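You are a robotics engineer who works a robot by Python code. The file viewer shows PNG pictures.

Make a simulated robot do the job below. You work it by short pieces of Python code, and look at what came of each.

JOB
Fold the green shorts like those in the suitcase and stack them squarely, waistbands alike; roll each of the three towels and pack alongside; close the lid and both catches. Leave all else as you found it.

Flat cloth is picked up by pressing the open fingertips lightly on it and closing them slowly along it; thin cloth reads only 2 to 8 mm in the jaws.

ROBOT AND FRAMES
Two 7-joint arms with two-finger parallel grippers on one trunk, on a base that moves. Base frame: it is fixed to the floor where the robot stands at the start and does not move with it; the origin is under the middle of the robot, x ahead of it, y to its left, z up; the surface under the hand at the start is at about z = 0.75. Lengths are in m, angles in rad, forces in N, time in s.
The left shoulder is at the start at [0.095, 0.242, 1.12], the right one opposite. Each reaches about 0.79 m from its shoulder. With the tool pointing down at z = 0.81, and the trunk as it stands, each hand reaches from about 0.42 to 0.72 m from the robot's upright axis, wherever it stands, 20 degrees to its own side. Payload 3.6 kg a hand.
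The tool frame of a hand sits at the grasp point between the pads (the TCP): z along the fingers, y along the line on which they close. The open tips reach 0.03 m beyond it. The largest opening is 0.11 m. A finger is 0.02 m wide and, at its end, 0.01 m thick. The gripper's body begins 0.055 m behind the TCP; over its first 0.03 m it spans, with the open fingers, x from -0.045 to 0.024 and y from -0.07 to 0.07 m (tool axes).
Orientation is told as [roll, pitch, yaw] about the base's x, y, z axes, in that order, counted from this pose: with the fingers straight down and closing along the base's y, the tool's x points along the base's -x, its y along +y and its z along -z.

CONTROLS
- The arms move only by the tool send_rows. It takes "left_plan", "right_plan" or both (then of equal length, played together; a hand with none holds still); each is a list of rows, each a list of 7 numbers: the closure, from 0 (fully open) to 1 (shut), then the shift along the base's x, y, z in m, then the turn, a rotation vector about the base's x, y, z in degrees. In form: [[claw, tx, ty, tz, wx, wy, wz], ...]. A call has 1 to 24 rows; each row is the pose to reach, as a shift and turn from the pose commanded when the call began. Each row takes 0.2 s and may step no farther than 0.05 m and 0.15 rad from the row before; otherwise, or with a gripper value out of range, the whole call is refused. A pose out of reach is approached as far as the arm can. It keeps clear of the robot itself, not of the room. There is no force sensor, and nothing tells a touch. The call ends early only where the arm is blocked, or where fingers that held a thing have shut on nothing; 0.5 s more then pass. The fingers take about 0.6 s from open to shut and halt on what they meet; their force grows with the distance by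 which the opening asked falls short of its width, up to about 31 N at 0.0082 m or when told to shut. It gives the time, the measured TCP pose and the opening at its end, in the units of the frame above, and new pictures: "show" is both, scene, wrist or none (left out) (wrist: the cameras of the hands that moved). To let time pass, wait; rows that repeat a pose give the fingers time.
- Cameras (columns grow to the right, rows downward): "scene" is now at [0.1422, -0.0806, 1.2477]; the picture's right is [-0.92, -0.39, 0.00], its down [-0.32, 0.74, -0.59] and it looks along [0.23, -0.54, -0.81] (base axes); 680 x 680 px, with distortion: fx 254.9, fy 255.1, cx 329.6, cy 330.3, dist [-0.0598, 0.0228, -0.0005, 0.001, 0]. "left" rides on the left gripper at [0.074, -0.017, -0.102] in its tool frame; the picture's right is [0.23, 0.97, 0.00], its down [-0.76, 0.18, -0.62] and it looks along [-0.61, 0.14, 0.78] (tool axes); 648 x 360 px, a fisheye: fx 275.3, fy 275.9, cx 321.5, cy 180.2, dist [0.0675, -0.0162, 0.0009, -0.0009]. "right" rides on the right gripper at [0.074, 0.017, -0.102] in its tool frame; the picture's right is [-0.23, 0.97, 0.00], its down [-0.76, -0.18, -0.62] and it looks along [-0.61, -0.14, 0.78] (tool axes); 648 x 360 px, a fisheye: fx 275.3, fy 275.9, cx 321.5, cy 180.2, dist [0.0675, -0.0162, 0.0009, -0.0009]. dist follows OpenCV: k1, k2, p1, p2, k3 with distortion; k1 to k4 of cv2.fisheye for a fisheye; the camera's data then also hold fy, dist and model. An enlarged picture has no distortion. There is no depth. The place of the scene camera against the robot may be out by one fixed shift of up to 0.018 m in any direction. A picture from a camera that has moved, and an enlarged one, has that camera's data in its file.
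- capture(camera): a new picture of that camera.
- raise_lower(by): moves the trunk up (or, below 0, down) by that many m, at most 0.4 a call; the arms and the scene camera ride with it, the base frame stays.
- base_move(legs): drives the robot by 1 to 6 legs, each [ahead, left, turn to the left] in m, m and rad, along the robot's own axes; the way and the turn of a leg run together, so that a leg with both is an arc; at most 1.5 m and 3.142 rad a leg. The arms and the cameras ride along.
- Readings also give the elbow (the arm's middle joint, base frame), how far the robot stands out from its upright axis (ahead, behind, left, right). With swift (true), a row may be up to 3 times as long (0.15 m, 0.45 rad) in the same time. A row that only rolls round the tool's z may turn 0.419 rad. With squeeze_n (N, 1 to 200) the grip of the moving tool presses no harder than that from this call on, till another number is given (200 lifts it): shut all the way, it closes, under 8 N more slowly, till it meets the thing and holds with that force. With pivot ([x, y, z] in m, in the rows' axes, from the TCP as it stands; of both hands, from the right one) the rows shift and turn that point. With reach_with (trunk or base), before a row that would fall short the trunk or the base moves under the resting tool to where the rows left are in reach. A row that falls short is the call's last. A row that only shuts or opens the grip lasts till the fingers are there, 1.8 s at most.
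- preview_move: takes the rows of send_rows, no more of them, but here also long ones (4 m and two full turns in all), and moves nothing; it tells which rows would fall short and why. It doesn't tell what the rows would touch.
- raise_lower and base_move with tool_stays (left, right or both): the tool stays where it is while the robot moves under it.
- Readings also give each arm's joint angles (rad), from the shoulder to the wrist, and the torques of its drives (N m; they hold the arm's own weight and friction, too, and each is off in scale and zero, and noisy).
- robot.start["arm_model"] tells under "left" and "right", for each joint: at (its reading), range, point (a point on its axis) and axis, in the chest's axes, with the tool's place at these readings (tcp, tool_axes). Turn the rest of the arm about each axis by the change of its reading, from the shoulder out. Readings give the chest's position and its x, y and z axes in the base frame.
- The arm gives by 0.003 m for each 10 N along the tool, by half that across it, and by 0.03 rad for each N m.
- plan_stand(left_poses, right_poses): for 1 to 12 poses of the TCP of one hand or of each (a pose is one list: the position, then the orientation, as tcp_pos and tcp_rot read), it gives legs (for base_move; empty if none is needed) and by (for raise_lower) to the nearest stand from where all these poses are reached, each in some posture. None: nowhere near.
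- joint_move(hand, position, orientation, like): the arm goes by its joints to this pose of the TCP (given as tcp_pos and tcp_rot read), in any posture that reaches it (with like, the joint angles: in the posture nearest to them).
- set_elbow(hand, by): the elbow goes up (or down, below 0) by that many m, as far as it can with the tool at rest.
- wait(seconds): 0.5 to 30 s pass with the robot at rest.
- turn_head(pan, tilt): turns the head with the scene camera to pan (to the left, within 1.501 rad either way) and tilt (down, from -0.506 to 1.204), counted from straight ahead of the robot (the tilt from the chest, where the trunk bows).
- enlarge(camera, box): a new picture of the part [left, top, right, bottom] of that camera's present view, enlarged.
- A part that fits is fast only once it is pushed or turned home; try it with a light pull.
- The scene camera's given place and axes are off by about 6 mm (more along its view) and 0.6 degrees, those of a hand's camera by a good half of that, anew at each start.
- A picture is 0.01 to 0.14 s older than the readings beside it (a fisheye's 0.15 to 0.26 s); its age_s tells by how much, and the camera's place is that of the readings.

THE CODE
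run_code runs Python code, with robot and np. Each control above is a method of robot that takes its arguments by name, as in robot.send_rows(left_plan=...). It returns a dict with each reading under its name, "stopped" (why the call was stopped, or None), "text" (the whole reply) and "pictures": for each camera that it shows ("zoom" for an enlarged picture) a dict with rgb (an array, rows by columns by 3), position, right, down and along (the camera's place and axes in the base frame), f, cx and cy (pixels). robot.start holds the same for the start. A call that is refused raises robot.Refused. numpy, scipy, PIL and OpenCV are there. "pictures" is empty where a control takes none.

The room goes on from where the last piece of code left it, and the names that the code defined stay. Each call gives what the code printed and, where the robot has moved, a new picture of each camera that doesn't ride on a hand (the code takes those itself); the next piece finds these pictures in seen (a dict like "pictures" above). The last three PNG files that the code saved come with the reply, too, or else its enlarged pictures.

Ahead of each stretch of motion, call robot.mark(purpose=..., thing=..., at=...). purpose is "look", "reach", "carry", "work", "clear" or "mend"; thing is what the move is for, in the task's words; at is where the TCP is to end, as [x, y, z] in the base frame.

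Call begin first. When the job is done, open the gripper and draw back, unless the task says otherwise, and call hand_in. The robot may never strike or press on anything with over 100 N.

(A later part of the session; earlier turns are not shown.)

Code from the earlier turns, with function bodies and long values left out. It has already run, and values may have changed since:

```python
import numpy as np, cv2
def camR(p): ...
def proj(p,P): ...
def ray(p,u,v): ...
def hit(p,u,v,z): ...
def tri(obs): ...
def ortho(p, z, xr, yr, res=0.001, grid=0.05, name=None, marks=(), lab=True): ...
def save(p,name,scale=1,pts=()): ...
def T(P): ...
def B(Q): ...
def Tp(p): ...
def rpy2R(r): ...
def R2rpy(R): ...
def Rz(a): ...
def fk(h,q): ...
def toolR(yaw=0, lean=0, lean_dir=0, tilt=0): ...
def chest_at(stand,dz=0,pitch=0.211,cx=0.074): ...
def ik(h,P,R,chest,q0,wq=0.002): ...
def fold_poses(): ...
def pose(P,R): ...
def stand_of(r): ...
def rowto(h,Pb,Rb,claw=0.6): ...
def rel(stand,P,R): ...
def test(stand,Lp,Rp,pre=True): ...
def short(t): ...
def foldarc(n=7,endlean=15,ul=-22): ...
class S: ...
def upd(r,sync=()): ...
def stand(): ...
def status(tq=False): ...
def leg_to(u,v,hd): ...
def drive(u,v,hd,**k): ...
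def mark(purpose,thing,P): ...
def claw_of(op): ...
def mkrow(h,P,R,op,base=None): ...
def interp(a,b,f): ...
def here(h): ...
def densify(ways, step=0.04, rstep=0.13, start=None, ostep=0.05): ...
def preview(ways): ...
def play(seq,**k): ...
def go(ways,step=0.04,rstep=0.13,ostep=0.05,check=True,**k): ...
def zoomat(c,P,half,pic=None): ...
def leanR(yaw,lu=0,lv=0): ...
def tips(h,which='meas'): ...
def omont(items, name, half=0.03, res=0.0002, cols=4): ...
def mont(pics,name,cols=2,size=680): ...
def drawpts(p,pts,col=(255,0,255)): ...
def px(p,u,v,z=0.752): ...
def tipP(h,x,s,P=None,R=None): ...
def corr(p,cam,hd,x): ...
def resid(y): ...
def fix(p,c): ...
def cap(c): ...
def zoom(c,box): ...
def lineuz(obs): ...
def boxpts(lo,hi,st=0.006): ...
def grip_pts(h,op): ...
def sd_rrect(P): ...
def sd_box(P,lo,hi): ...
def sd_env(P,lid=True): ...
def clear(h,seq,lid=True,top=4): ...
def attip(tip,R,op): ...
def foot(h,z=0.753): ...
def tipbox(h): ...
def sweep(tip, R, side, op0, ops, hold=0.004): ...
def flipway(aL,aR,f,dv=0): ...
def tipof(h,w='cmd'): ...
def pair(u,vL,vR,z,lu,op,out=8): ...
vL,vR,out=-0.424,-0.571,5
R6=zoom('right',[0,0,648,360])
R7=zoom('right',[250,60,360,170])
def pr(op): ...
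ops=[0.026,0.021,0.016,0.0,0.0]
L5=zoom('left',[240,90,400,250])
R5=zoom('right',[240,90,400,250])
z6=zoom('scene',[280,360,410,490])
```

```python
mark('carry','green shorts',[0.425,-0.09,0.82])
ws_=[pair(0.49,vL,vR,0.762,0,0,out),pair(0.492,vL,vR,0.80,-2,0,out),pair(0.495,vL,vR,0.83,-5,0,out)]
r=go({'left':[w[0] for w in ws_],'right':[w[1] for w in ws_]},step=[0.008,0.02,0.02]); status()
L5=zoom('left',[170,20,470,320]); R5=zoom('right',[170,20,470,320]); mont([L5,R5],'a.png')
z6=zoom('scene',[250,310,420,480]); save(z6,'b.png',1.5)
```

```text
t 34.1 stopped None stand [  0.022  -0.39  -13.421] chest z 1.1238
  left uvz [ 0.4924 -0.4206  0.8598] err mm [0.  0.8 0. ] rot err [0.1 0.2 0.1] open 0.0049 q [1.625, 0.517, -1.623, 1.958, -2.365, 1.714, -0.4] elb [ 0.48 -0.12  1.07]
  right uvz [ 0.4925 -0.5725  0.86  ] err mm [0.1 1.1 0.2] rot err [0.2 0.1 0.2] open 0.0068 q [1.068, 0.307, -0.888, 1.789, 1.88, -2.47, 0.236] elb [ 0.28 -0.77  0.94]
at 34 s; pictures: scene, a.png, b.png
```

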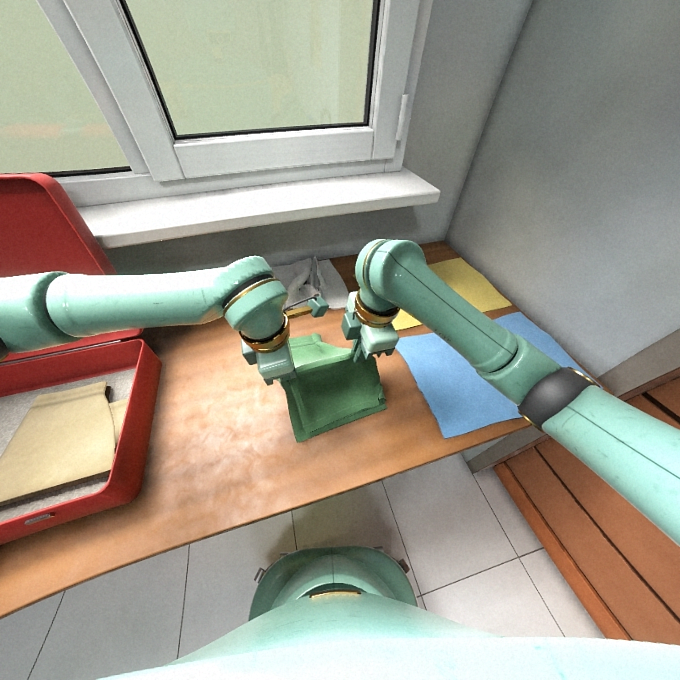

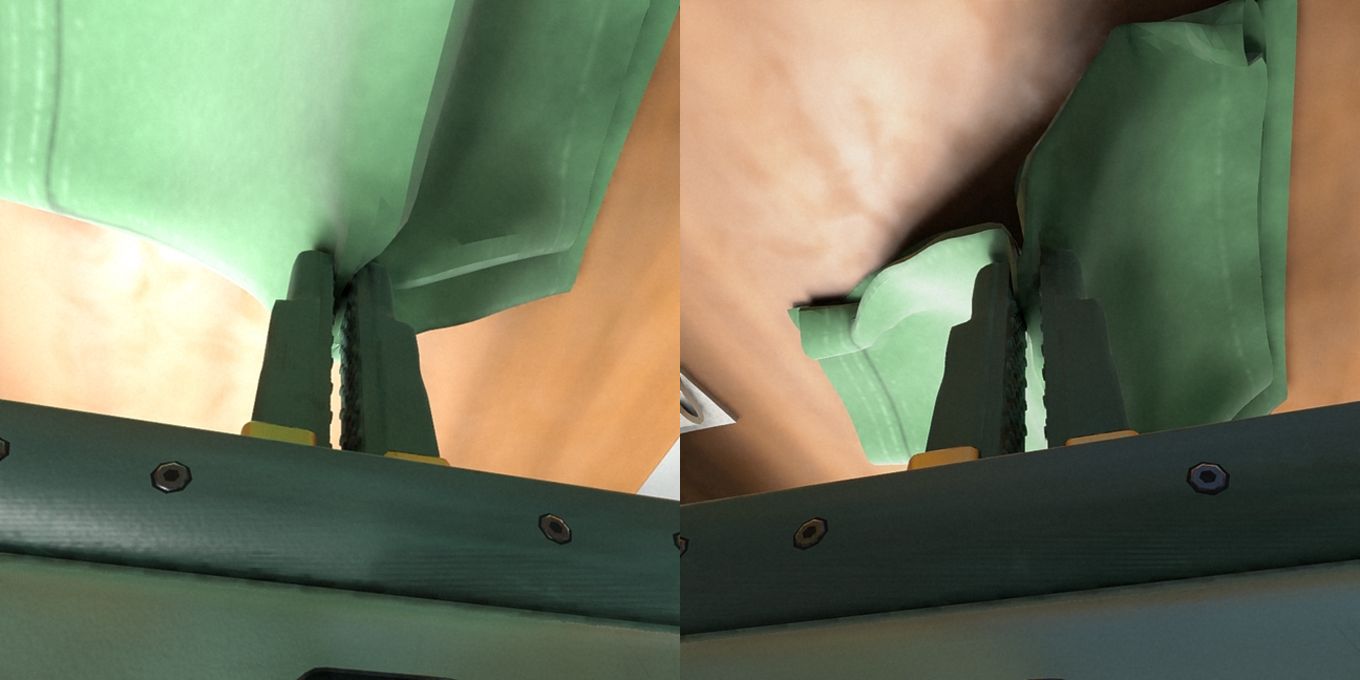

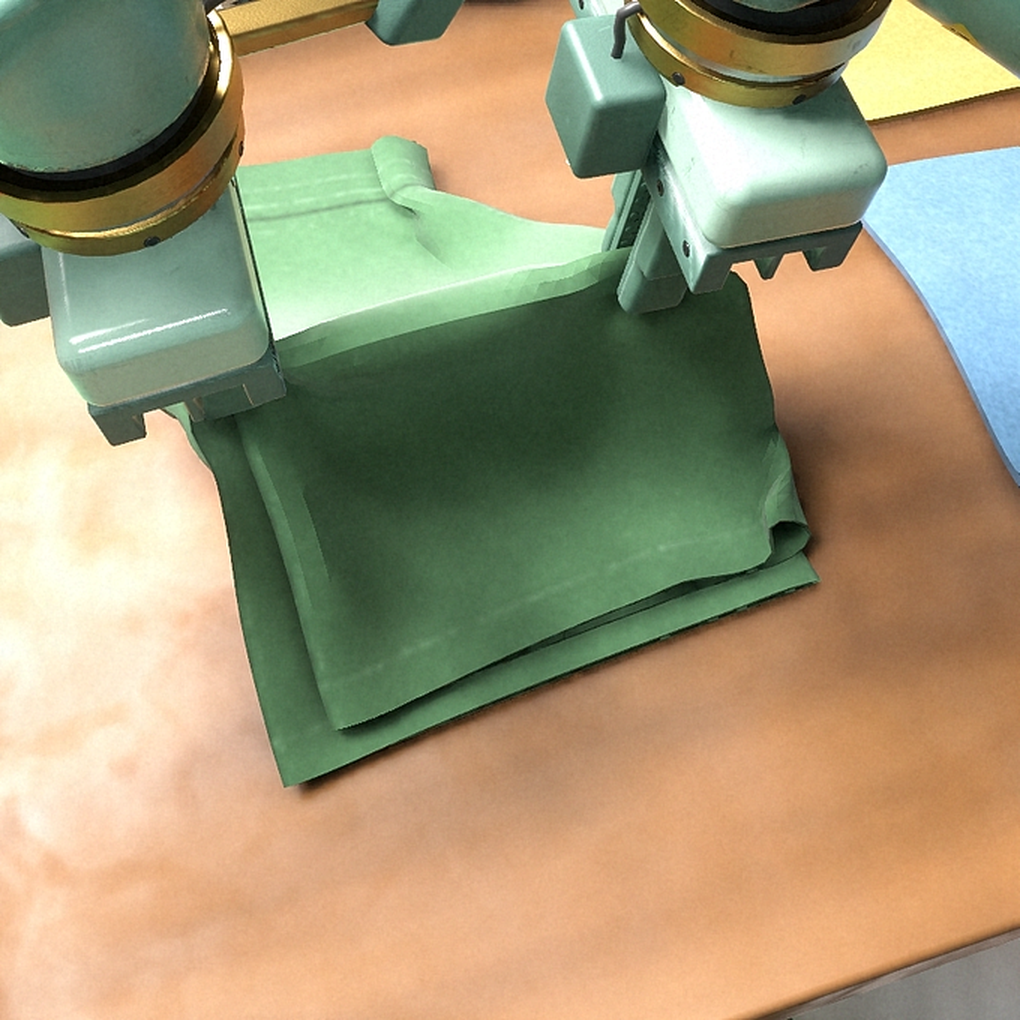

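```python
ws_=[pair(0.505,vL,vR,0.93,-10,0,out),pair(0.52,vL,vR,0.98,-15,0,out),pair(0.54,vL,vR,1.045,-22,0,out),pair(0.542,vL,vR,1.055,-22,0,out)]
r=go({'left':[w[0] for w in ws_],'right':[w[1] for w in ws_]},step=[0.026,0.026,0.026,0.012]); status()
L5=zoom('left',[0,0,648,360]); R5=zoom('right',[170,20,470,320]); mont([L5,R5],'a.png')
z6=zoom('scene',[210,210,450,450]); save(z6,'b.png',1.5)
```

```text
t 36.8 stopped None stand [  0.022  -0.39  -13.421] chest z 1.1237
  left uvz [ 0.5304 -0.4217  1.0827] err mm [-0.3 -0.3 -0. ] rot err [ 0.  -0.1 -0.1] open 0.0049 q [2.115, 0.497, -1.494, 1.934, -2.271, 2.005, -0.572] elb [ 0.47 -0.12  1.22]
  right uvz [ 0.5311 -0.5728  1.0826] err mm [ 0.3  0.7 -0.1] rot err [-0.2  0.2  0.1] open 0.0067 q [1.672, 0.354, -0.97, 1.782, 2.175, -2.419, 0.372] elb [ 0.34 -0.8   1.1 ]
at 38 s; pictures: scene, a.png, b.png
```

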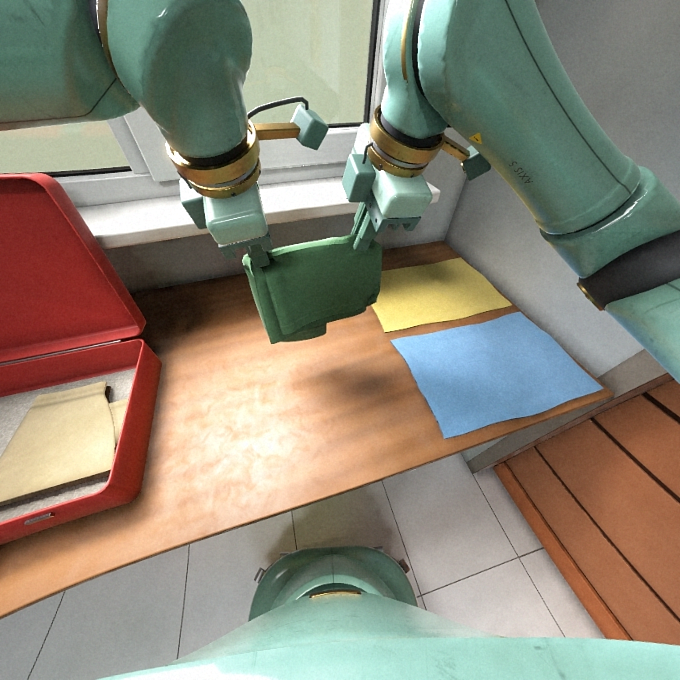

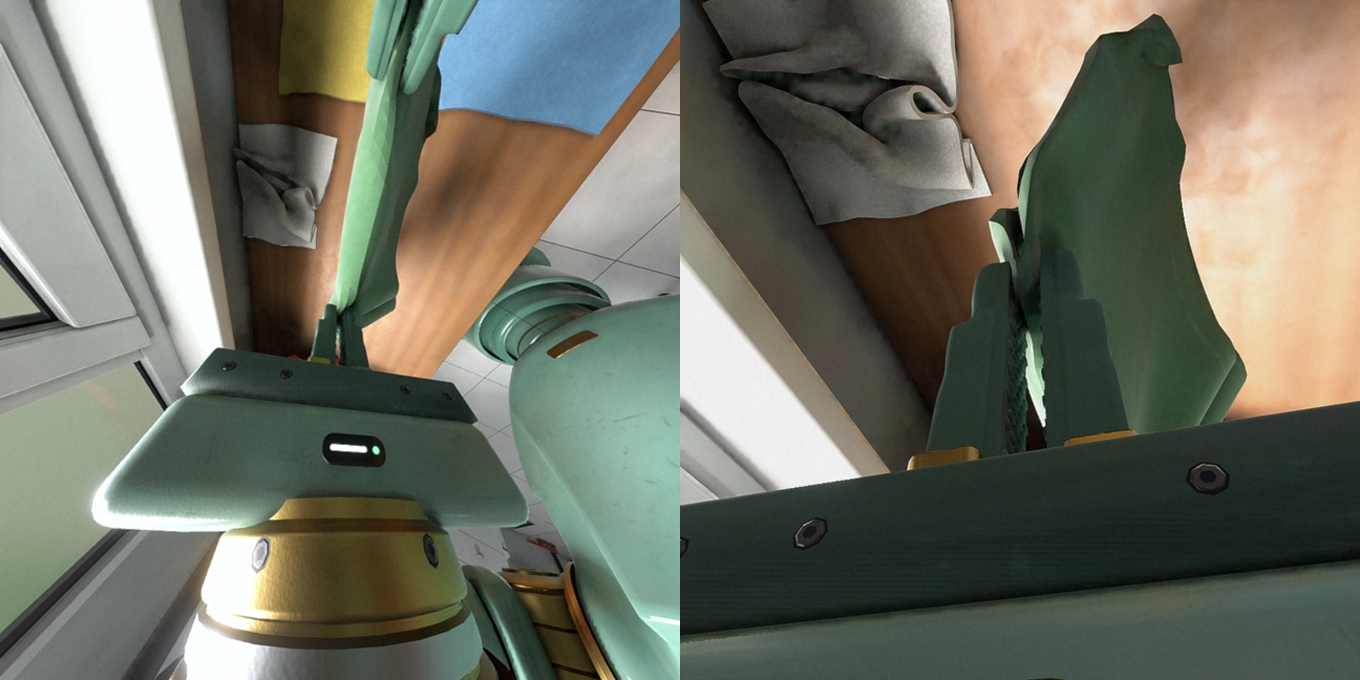

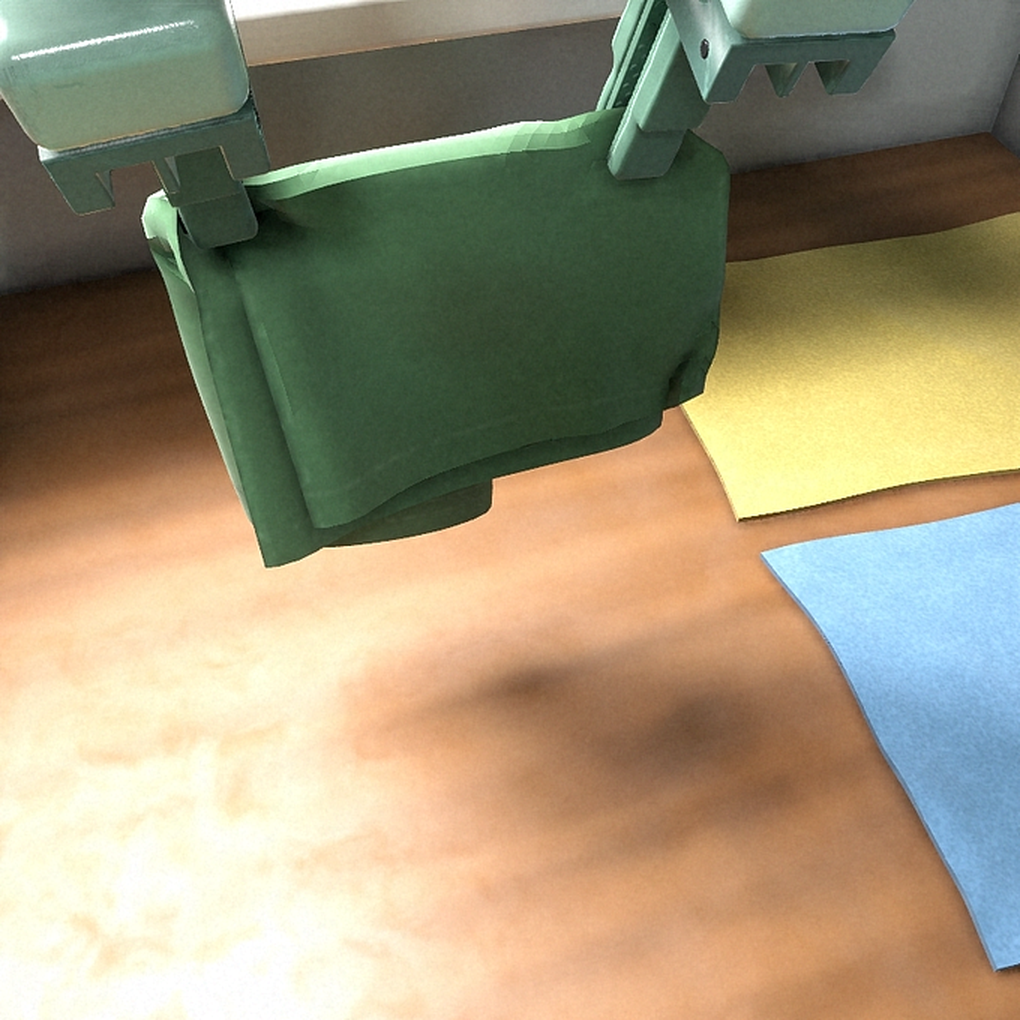

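```python
s0=stand()
r=drive(s0[0],s0[1]+0.49,s0[2]); status()
L5=zoom('left',[0,0,648,360]); R5=zoom('right',[170,20,470,320]); mont([L5,R5],'a.png')
z6=zoom('scene',[210,210,470,470]); save(z6,'b.png',1.5)
ortho(z6,0.78,(0.33,0.70),(-0.2,0.2),res=0.0005,grid=0.02,name='c.png')
```

```text
t 42.7 stopped None stand [  0.026   0.101 -13.479] chest z 1.1238
  left uvz [0.5292 0.0669 1.0823] err mm [0. 0. 0.] rot err [0. 0. 0.] open 0.0049 q [2.115, 0.499, -1.494, 1.936, -2.271, 2.005, -0.572] elb [0.47 0.37 1.22]
  right uvz [ 0.5293 -0.0845  1.0829] err mm [0. 0. 0.] rot err [0. 0. 0.] open 0.0067 q [1.672, 0.353, -0.97, 1.78, 2.175, -2.419, 0.37] elb [ 0.33 -0.31  1.1 ]
at 44 s; pictures: scene, a.png, b.png, c.png
```

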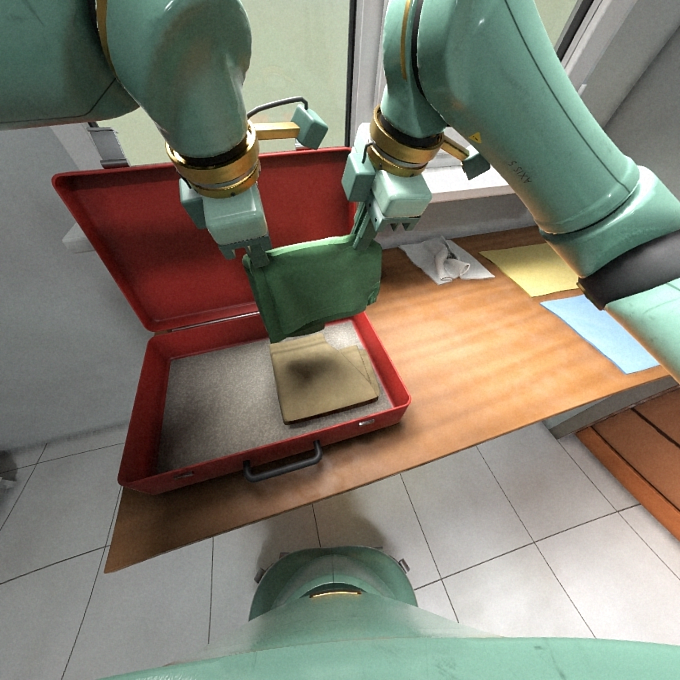

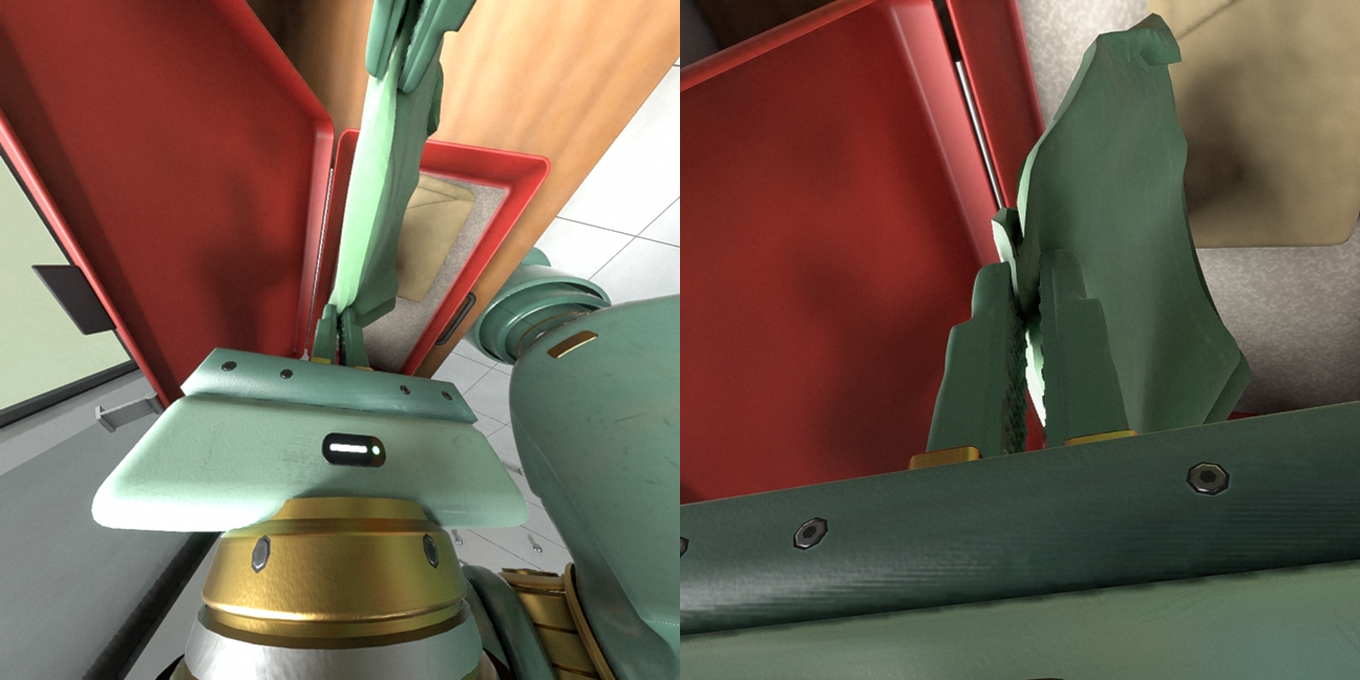

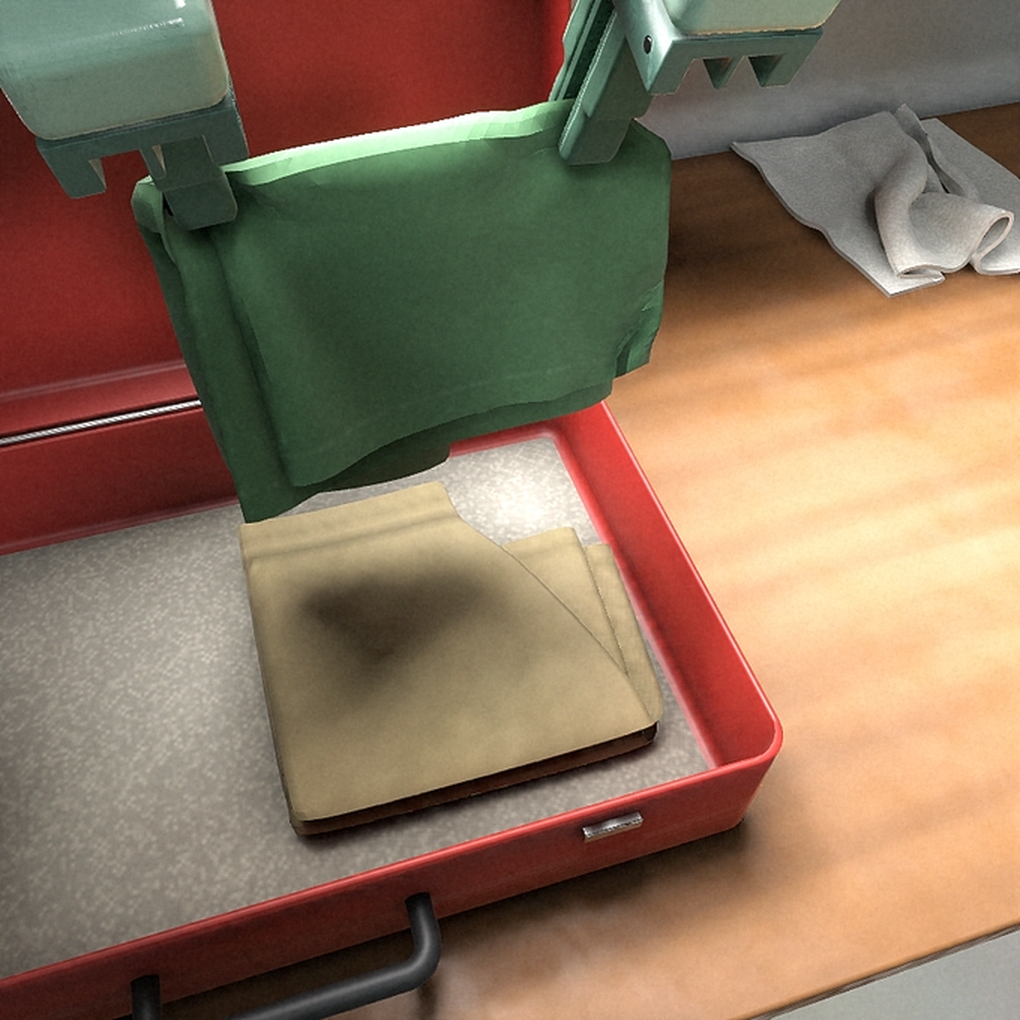

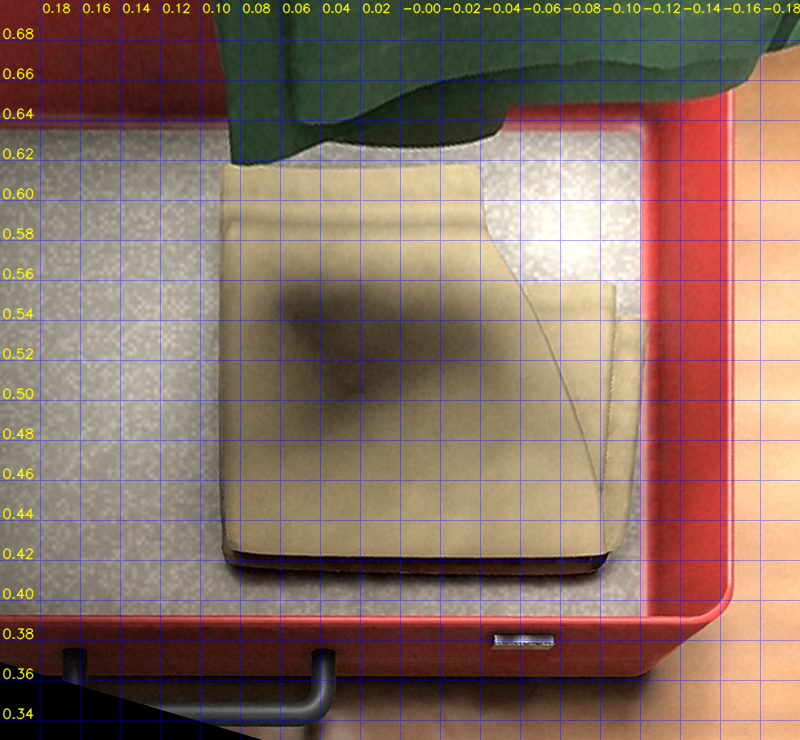

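```python
k=648/680
print(tipof('left','meas'),tipof('right','meas'))
print('lower inner',tri([(z6,248/1.5,523/1.5),(R5,570*k,374*k),(L5,395*k,310*k)]))
print('upper inner',tri([(z6,298/1.5,487/1.5),(R5,555*k,352*k),(L5,397*k,298*k)]))
print('upper outer',tri([(z6,650/1.5,362/1.5),(R5,477*k,15*k)]))
print('lower outer',tri([(z6,611/1.5,396/1.5),(L5,432*k,136*k)]))
a=zoom('left',[300,0,480,180]); b=zoom('right',[300,0,500,200]); c=zoom('scene',[240,270,390,360])
mont([a,b,c],'a.png')
```

```text
[0.5404 0.0642 1.0546] [ 0.5404 -0.0821  1.0552]
lower inner (array([0.4844, 0.0737, 0.9362]), array([0.0028, 0.0048, 0.0026]))
upper inner (array([0.4912, 0.052 , 0.9427]), array([0.0035, 0.0049, 0.0043]))
upper outer (array([ 0.5212, -0.1198,  0.9445]), array([0.0015, 0.0015]))
lower outer (array([ 0.524 , -0.104 ,  0.9262]), array([0.0018, 0.0018]))
at 44 s; pictures: a.png
```

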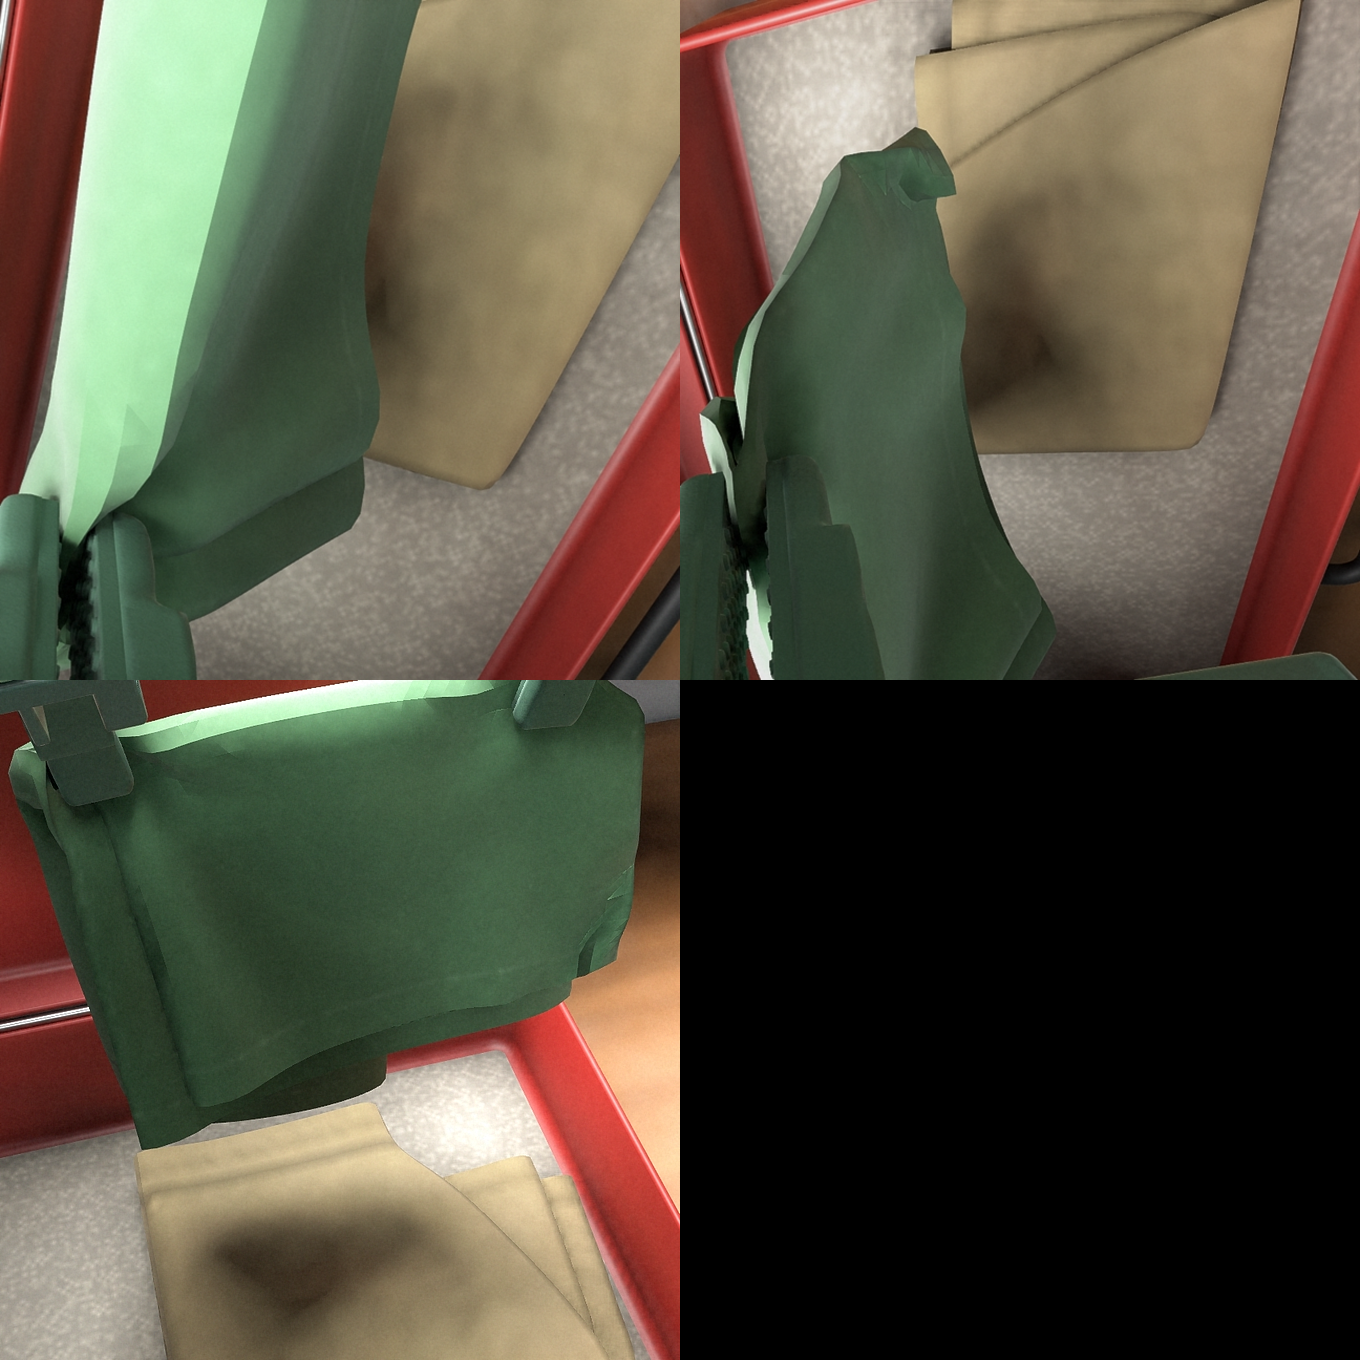

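```python
vL,vR=0.068,-0.0785
ws_=[pair(0.60,vL,vR,1.02,-40,0,out),pair(0.617,vL,vR,0.985,-52,0,out)]
W={'left':[w[0] for w in ws_],'right':[w[1] for w in ws_]}
fut=[pair(0.57,vL,vR,0.905,-52,0,out),pair(0.50,vL,vR,0.89,-45,0,out),pair(0.436,vL,vR,0.795,-26,0,out)]
W2={'left':W['left']+[w[0] for w in fut],'right':W['right']+[w[1] for w in fut]}
sq=densify(W2,step=0.02); print(preview(sq)); print(clear('left',sq['left']),clear('right',sq['right']))
r=go(W,step=0.025,rstep=0.1); status()
L5=zoom('left',[200,0,500,300]); R5=zoom('right',[220,0,520,300]); z6=zoom('scene',[240,230,420,410]); mont([L5,R5,z6],'a.png')
```

```text
every row is in reach
[('body-case', 0.016, 21), ('finger-case', 0.0225, 21), ('finger-table', 0.0398, 21), ('cam-case', 0.0774, 21)] [('body-case', 0.016, 21), ('finger-case', 0.0225, 21), ('finger-table', 0.0398, 21), ('cam-case', 0.0571, 21)]
t 46.7 stopped None stand [  0.026   0.101 -13.479] chest z 1.1235
  left uvz [0.5939 0.0702 1.0038] err mm [ 0.5 -0.1  0.4] rot err [ 0.   0.  -0.1] open 0.0047 q [2.143, 0.457, -1.955, 2.091, -2.836, 1.738, -0.101] elb [0.47 0.36 1.21]
  right uvz [ 0.5931 -0.0808  1.0031] err mm [-0.3 -0.  -0.3] rot err [0.1 0.  0.2] open 0.0063 q [1.147, 0.283, -0.81, 1.948, 1.018, -1.904, -0.185] elb [ 0.3  -0.28  0.95]
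at 47 s; pictures: scene, a.png
```

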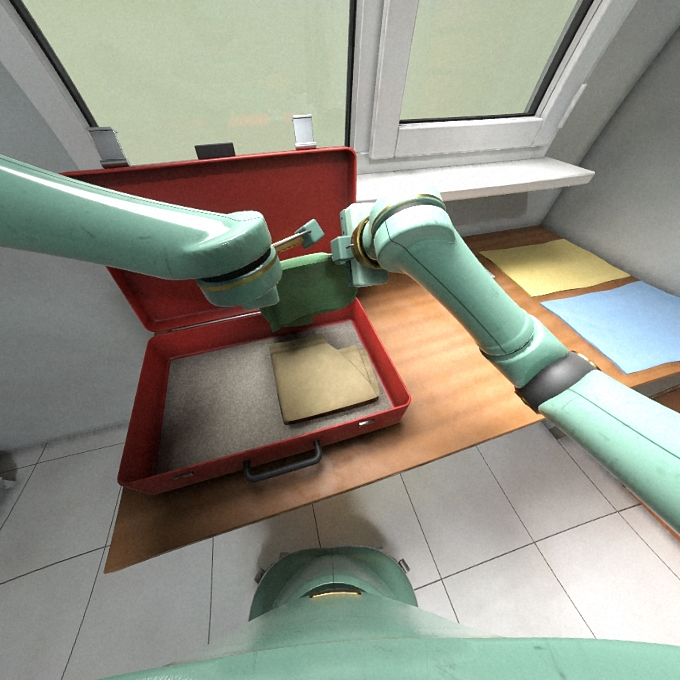

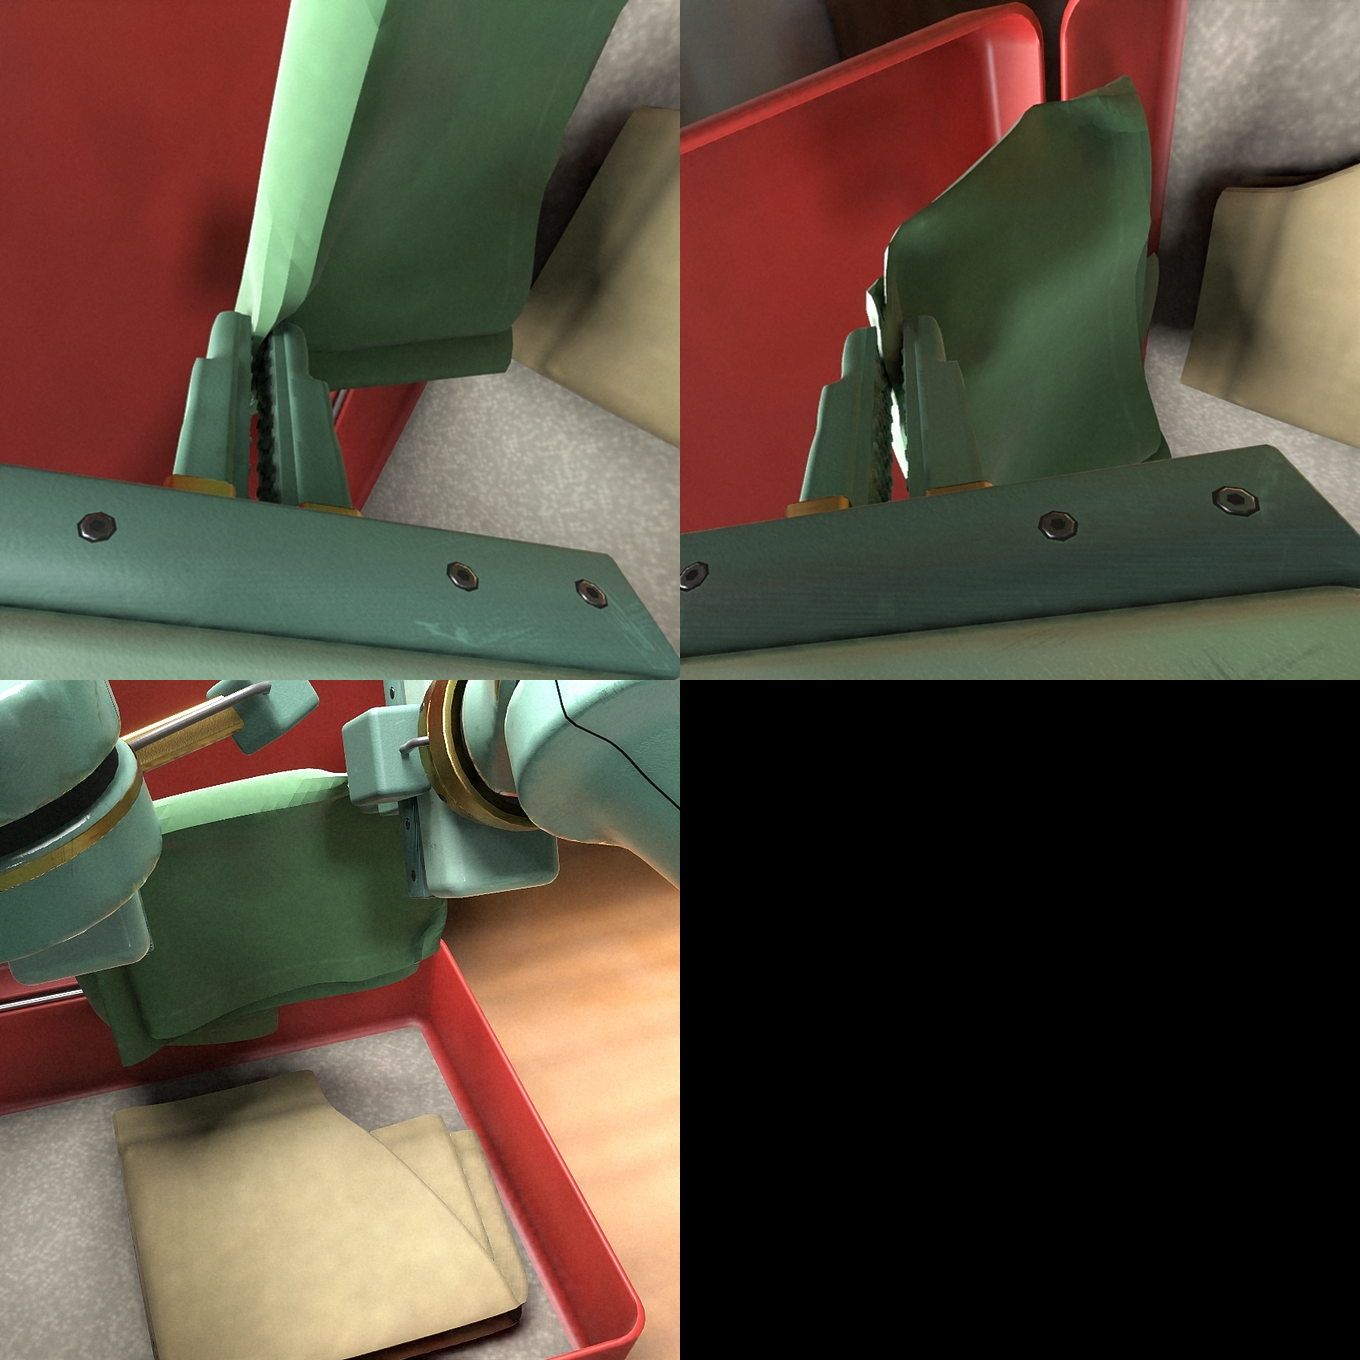

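```python
print(tipof('left','meas'),tipof('right','meas'))
print('lower inner',tri([(z6,124,385),(L5,506*k,372*k),(R5,492*k,462*k)]))
print('upper inner',tri([(z6,153,358),(L5,513*k,326*k),(R5,480*k,445*k)]))
print('upper outer',tri([(z6,440,272),(R5,446*k,76*k)]))
print('waist R',tri([(z6,277,350),(R5,475*k,254*k)]))
```

```text
[0.6175 0.0679 0.9854] [ 0.6166 -0.0784  0.9847]
lower inner (array([0.5839, 0.0751, 0.8557]), array([0.0022, 0.0039, 0.0044]))
upper inner (array([0.5888, 0.0553, 0.8652]), array([0.0026, 0.0029, 0.0052]))
upper outer (array([ 0.6114, -0.1191,  0.8689]), array([0.002, 0.002]))
waist R (array([ 0.6271, -0.022 ,  0.8105]), array([0.0011, 0.0011]))
at 47 s; pictures: none, as the robot has not moved
```

```python
path=[(0.618,0.968),(0.616,0.950),(0.602,0.933),(0.590,0.915),(0.565,0.903),(0.535,0.897),(0.512,0.890)]
ws_=[pair(u,vL,vR,z,-52,0,out) for u,z in path]
r=go({'left':[w[0] for w in ws_],'right':[w[1] for w in ws_]},step=0.04); status()
L5=zoom('left',[200,0,500,300]); R5=zoom('right',[220,0,520,300]); z6=zoom('scene',[240,270,420,450]); mont([L5,R5,z6],'a.png')
```

```text
t 49.3 stopped None stand [  0.026   0.101 -13.479] chest z 1.1241
  left uvz [0.4885 0.0702 0.9084] err mm [ 0.1 -0.   0. ] rot err [-0.2 -0.3 -0.3] open 0.0047 q [2.264, 0.024, -2.347, 2.314, -2.871, 1.73, 0.623] elb [0.45 0.23 1.25]
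  right uvz [ 0.4883 -0.0813  0.9087] err mm [-0.1 -0.5  0.3] rot err [0.2 0.  0.4] open 0.0063 q [0.798, 0.464, -0.92, 2.304, 0.759, -1.857, -0.082] elb [ 0.2  -0.31  0.89]
at 50 s; pictures: scene, a.png
```

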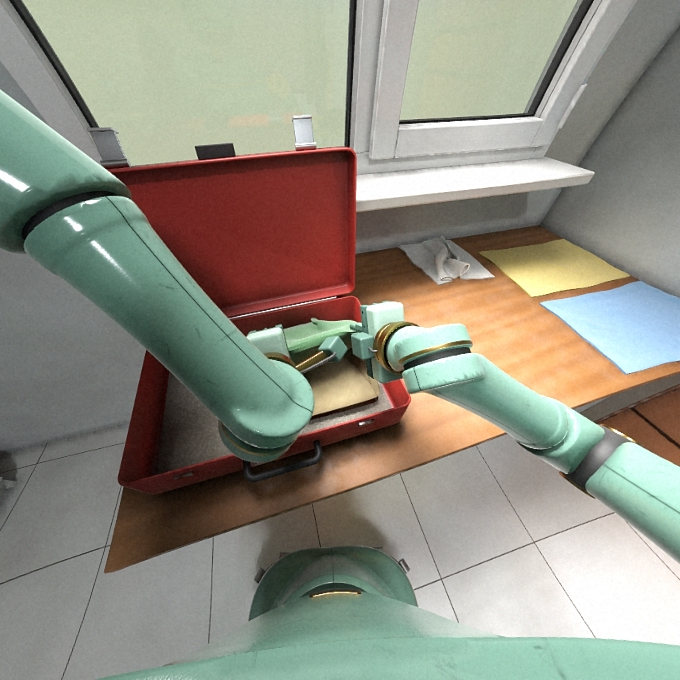

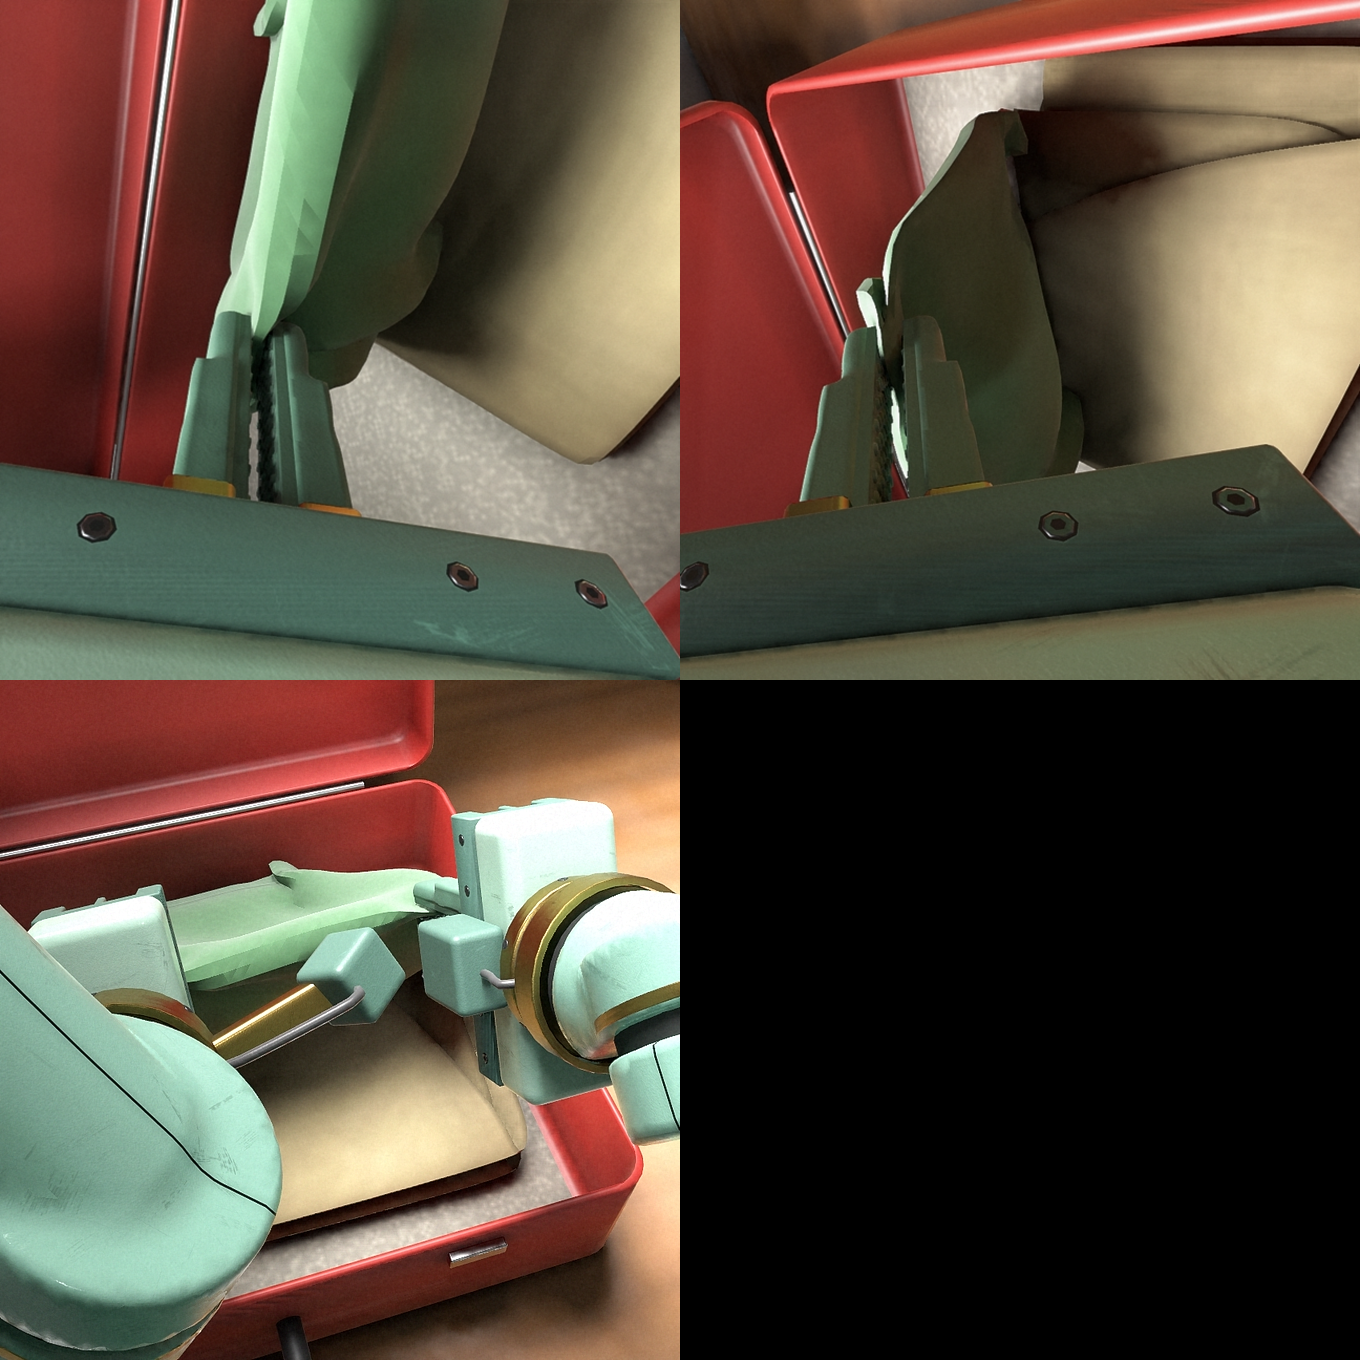

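```python
def gam(p,g=0.55):
    im=p['rgb'] if isinstance(p,dict) else p
    return (255*(im/255.)**g).astype(np.uint8)
a=zoom('left',[340,80,430,170]); b=zoom('right',[340,130,430,220]); c=zoom('scene',[270,320,340,390]); d=zoom('right',[320,30,420,130])
mont([gam(a),gam(b),gam(c),gam(d)],'a.png')
```

```text
at 50 s; pictures: a.png
```

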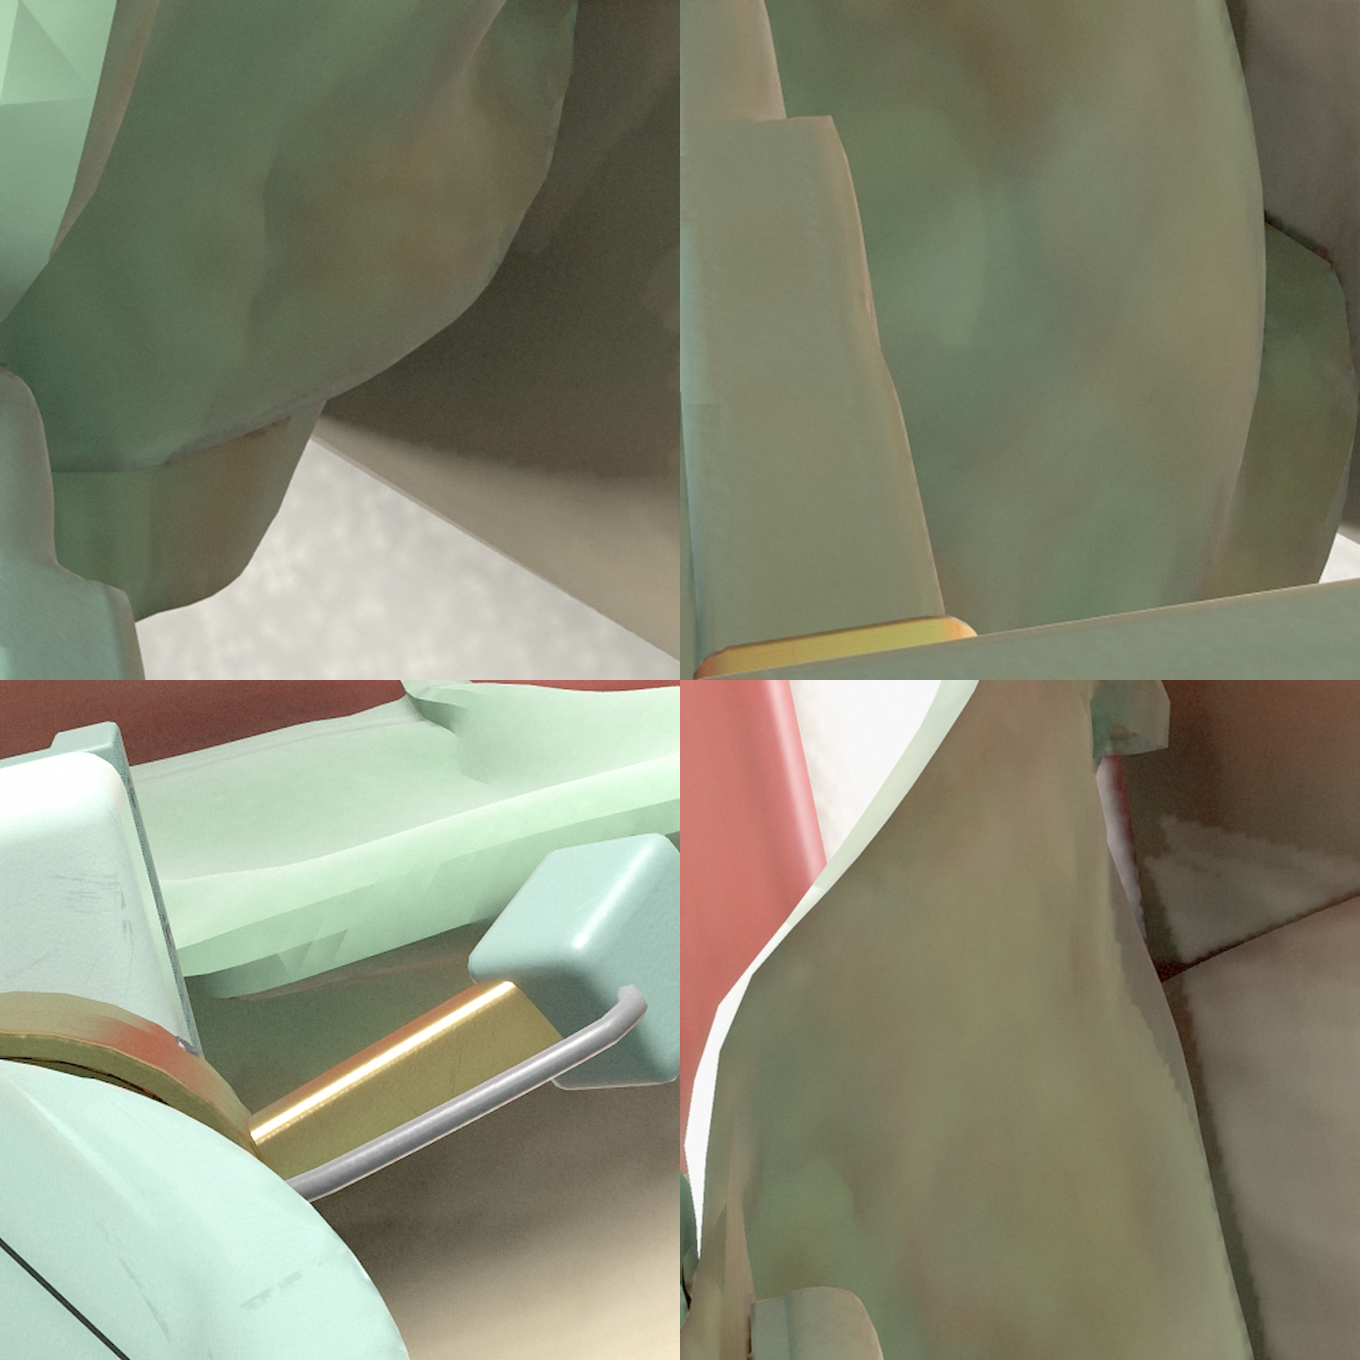

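```python
path=[(0.493,0.877,-48),(0.476,0.858,-43),(0.461,0.836,-37),(0.448,0.815,-32),(0.437,0.799,-27)]
ws_=[pair(u,vL,vR,z,l,0,out) for u,z,l in path]
W={'left':[w[0] for w in ws_],'right':[w[1] for w in ws_]}; print(clear('left',W['left']),clear('right',W['right']))
r=go(W,step=0.04); status()
L5=zoom('left',[200,0,500,300]); R5=zoom('right',[200,20,500,320]); z6=zoom('scene',[240,290,420,470]); mont([L5,R5,z6],'a.png')
ortho(z6,0.79,(0.33,0.70),(-0.2,0.2),res=0.0005,grid=0.02,name='c.png')
```

```text
[('body-case', 0.0183, 4), ('finger-case', 0.0241, 4), ('finger-table', 0.0436, 4), ('cam-case', 0.0803, 4)] [('body-case', 0.0183, 4), ('finger-case', 0.0241, 4), ('finger-table', 0.0436, 4), ('cam-case', 0.0594, 4)]
t 51.3 stopped None stand [  0.026   0.101 -13.479] chest z 1.1241
  left uvz [0.4232 0.0708 0.8269] err mm [-0.2  0.2  1.3] rot err [-0.2 -0.3  0.1] open 0.0047 q [2.009, 0.154, -2.257, 2.283, -2.69, 1.494, 0.565] elb [0.48 0.27 1.17]
  right uvz [ 0.4223 -0.0814  0.826 ] err mm [-1.1 -0.3  0.4] rot err [ 0.1 -0.1  0. ] open 0.0061 q [0.696, 0.468, -0.911, 2.269, 1.166, -2.145, 0.068] elb [ 0.18 -0.31  0.87]
at 51 s; pictures: scene, a.png, c.png
```

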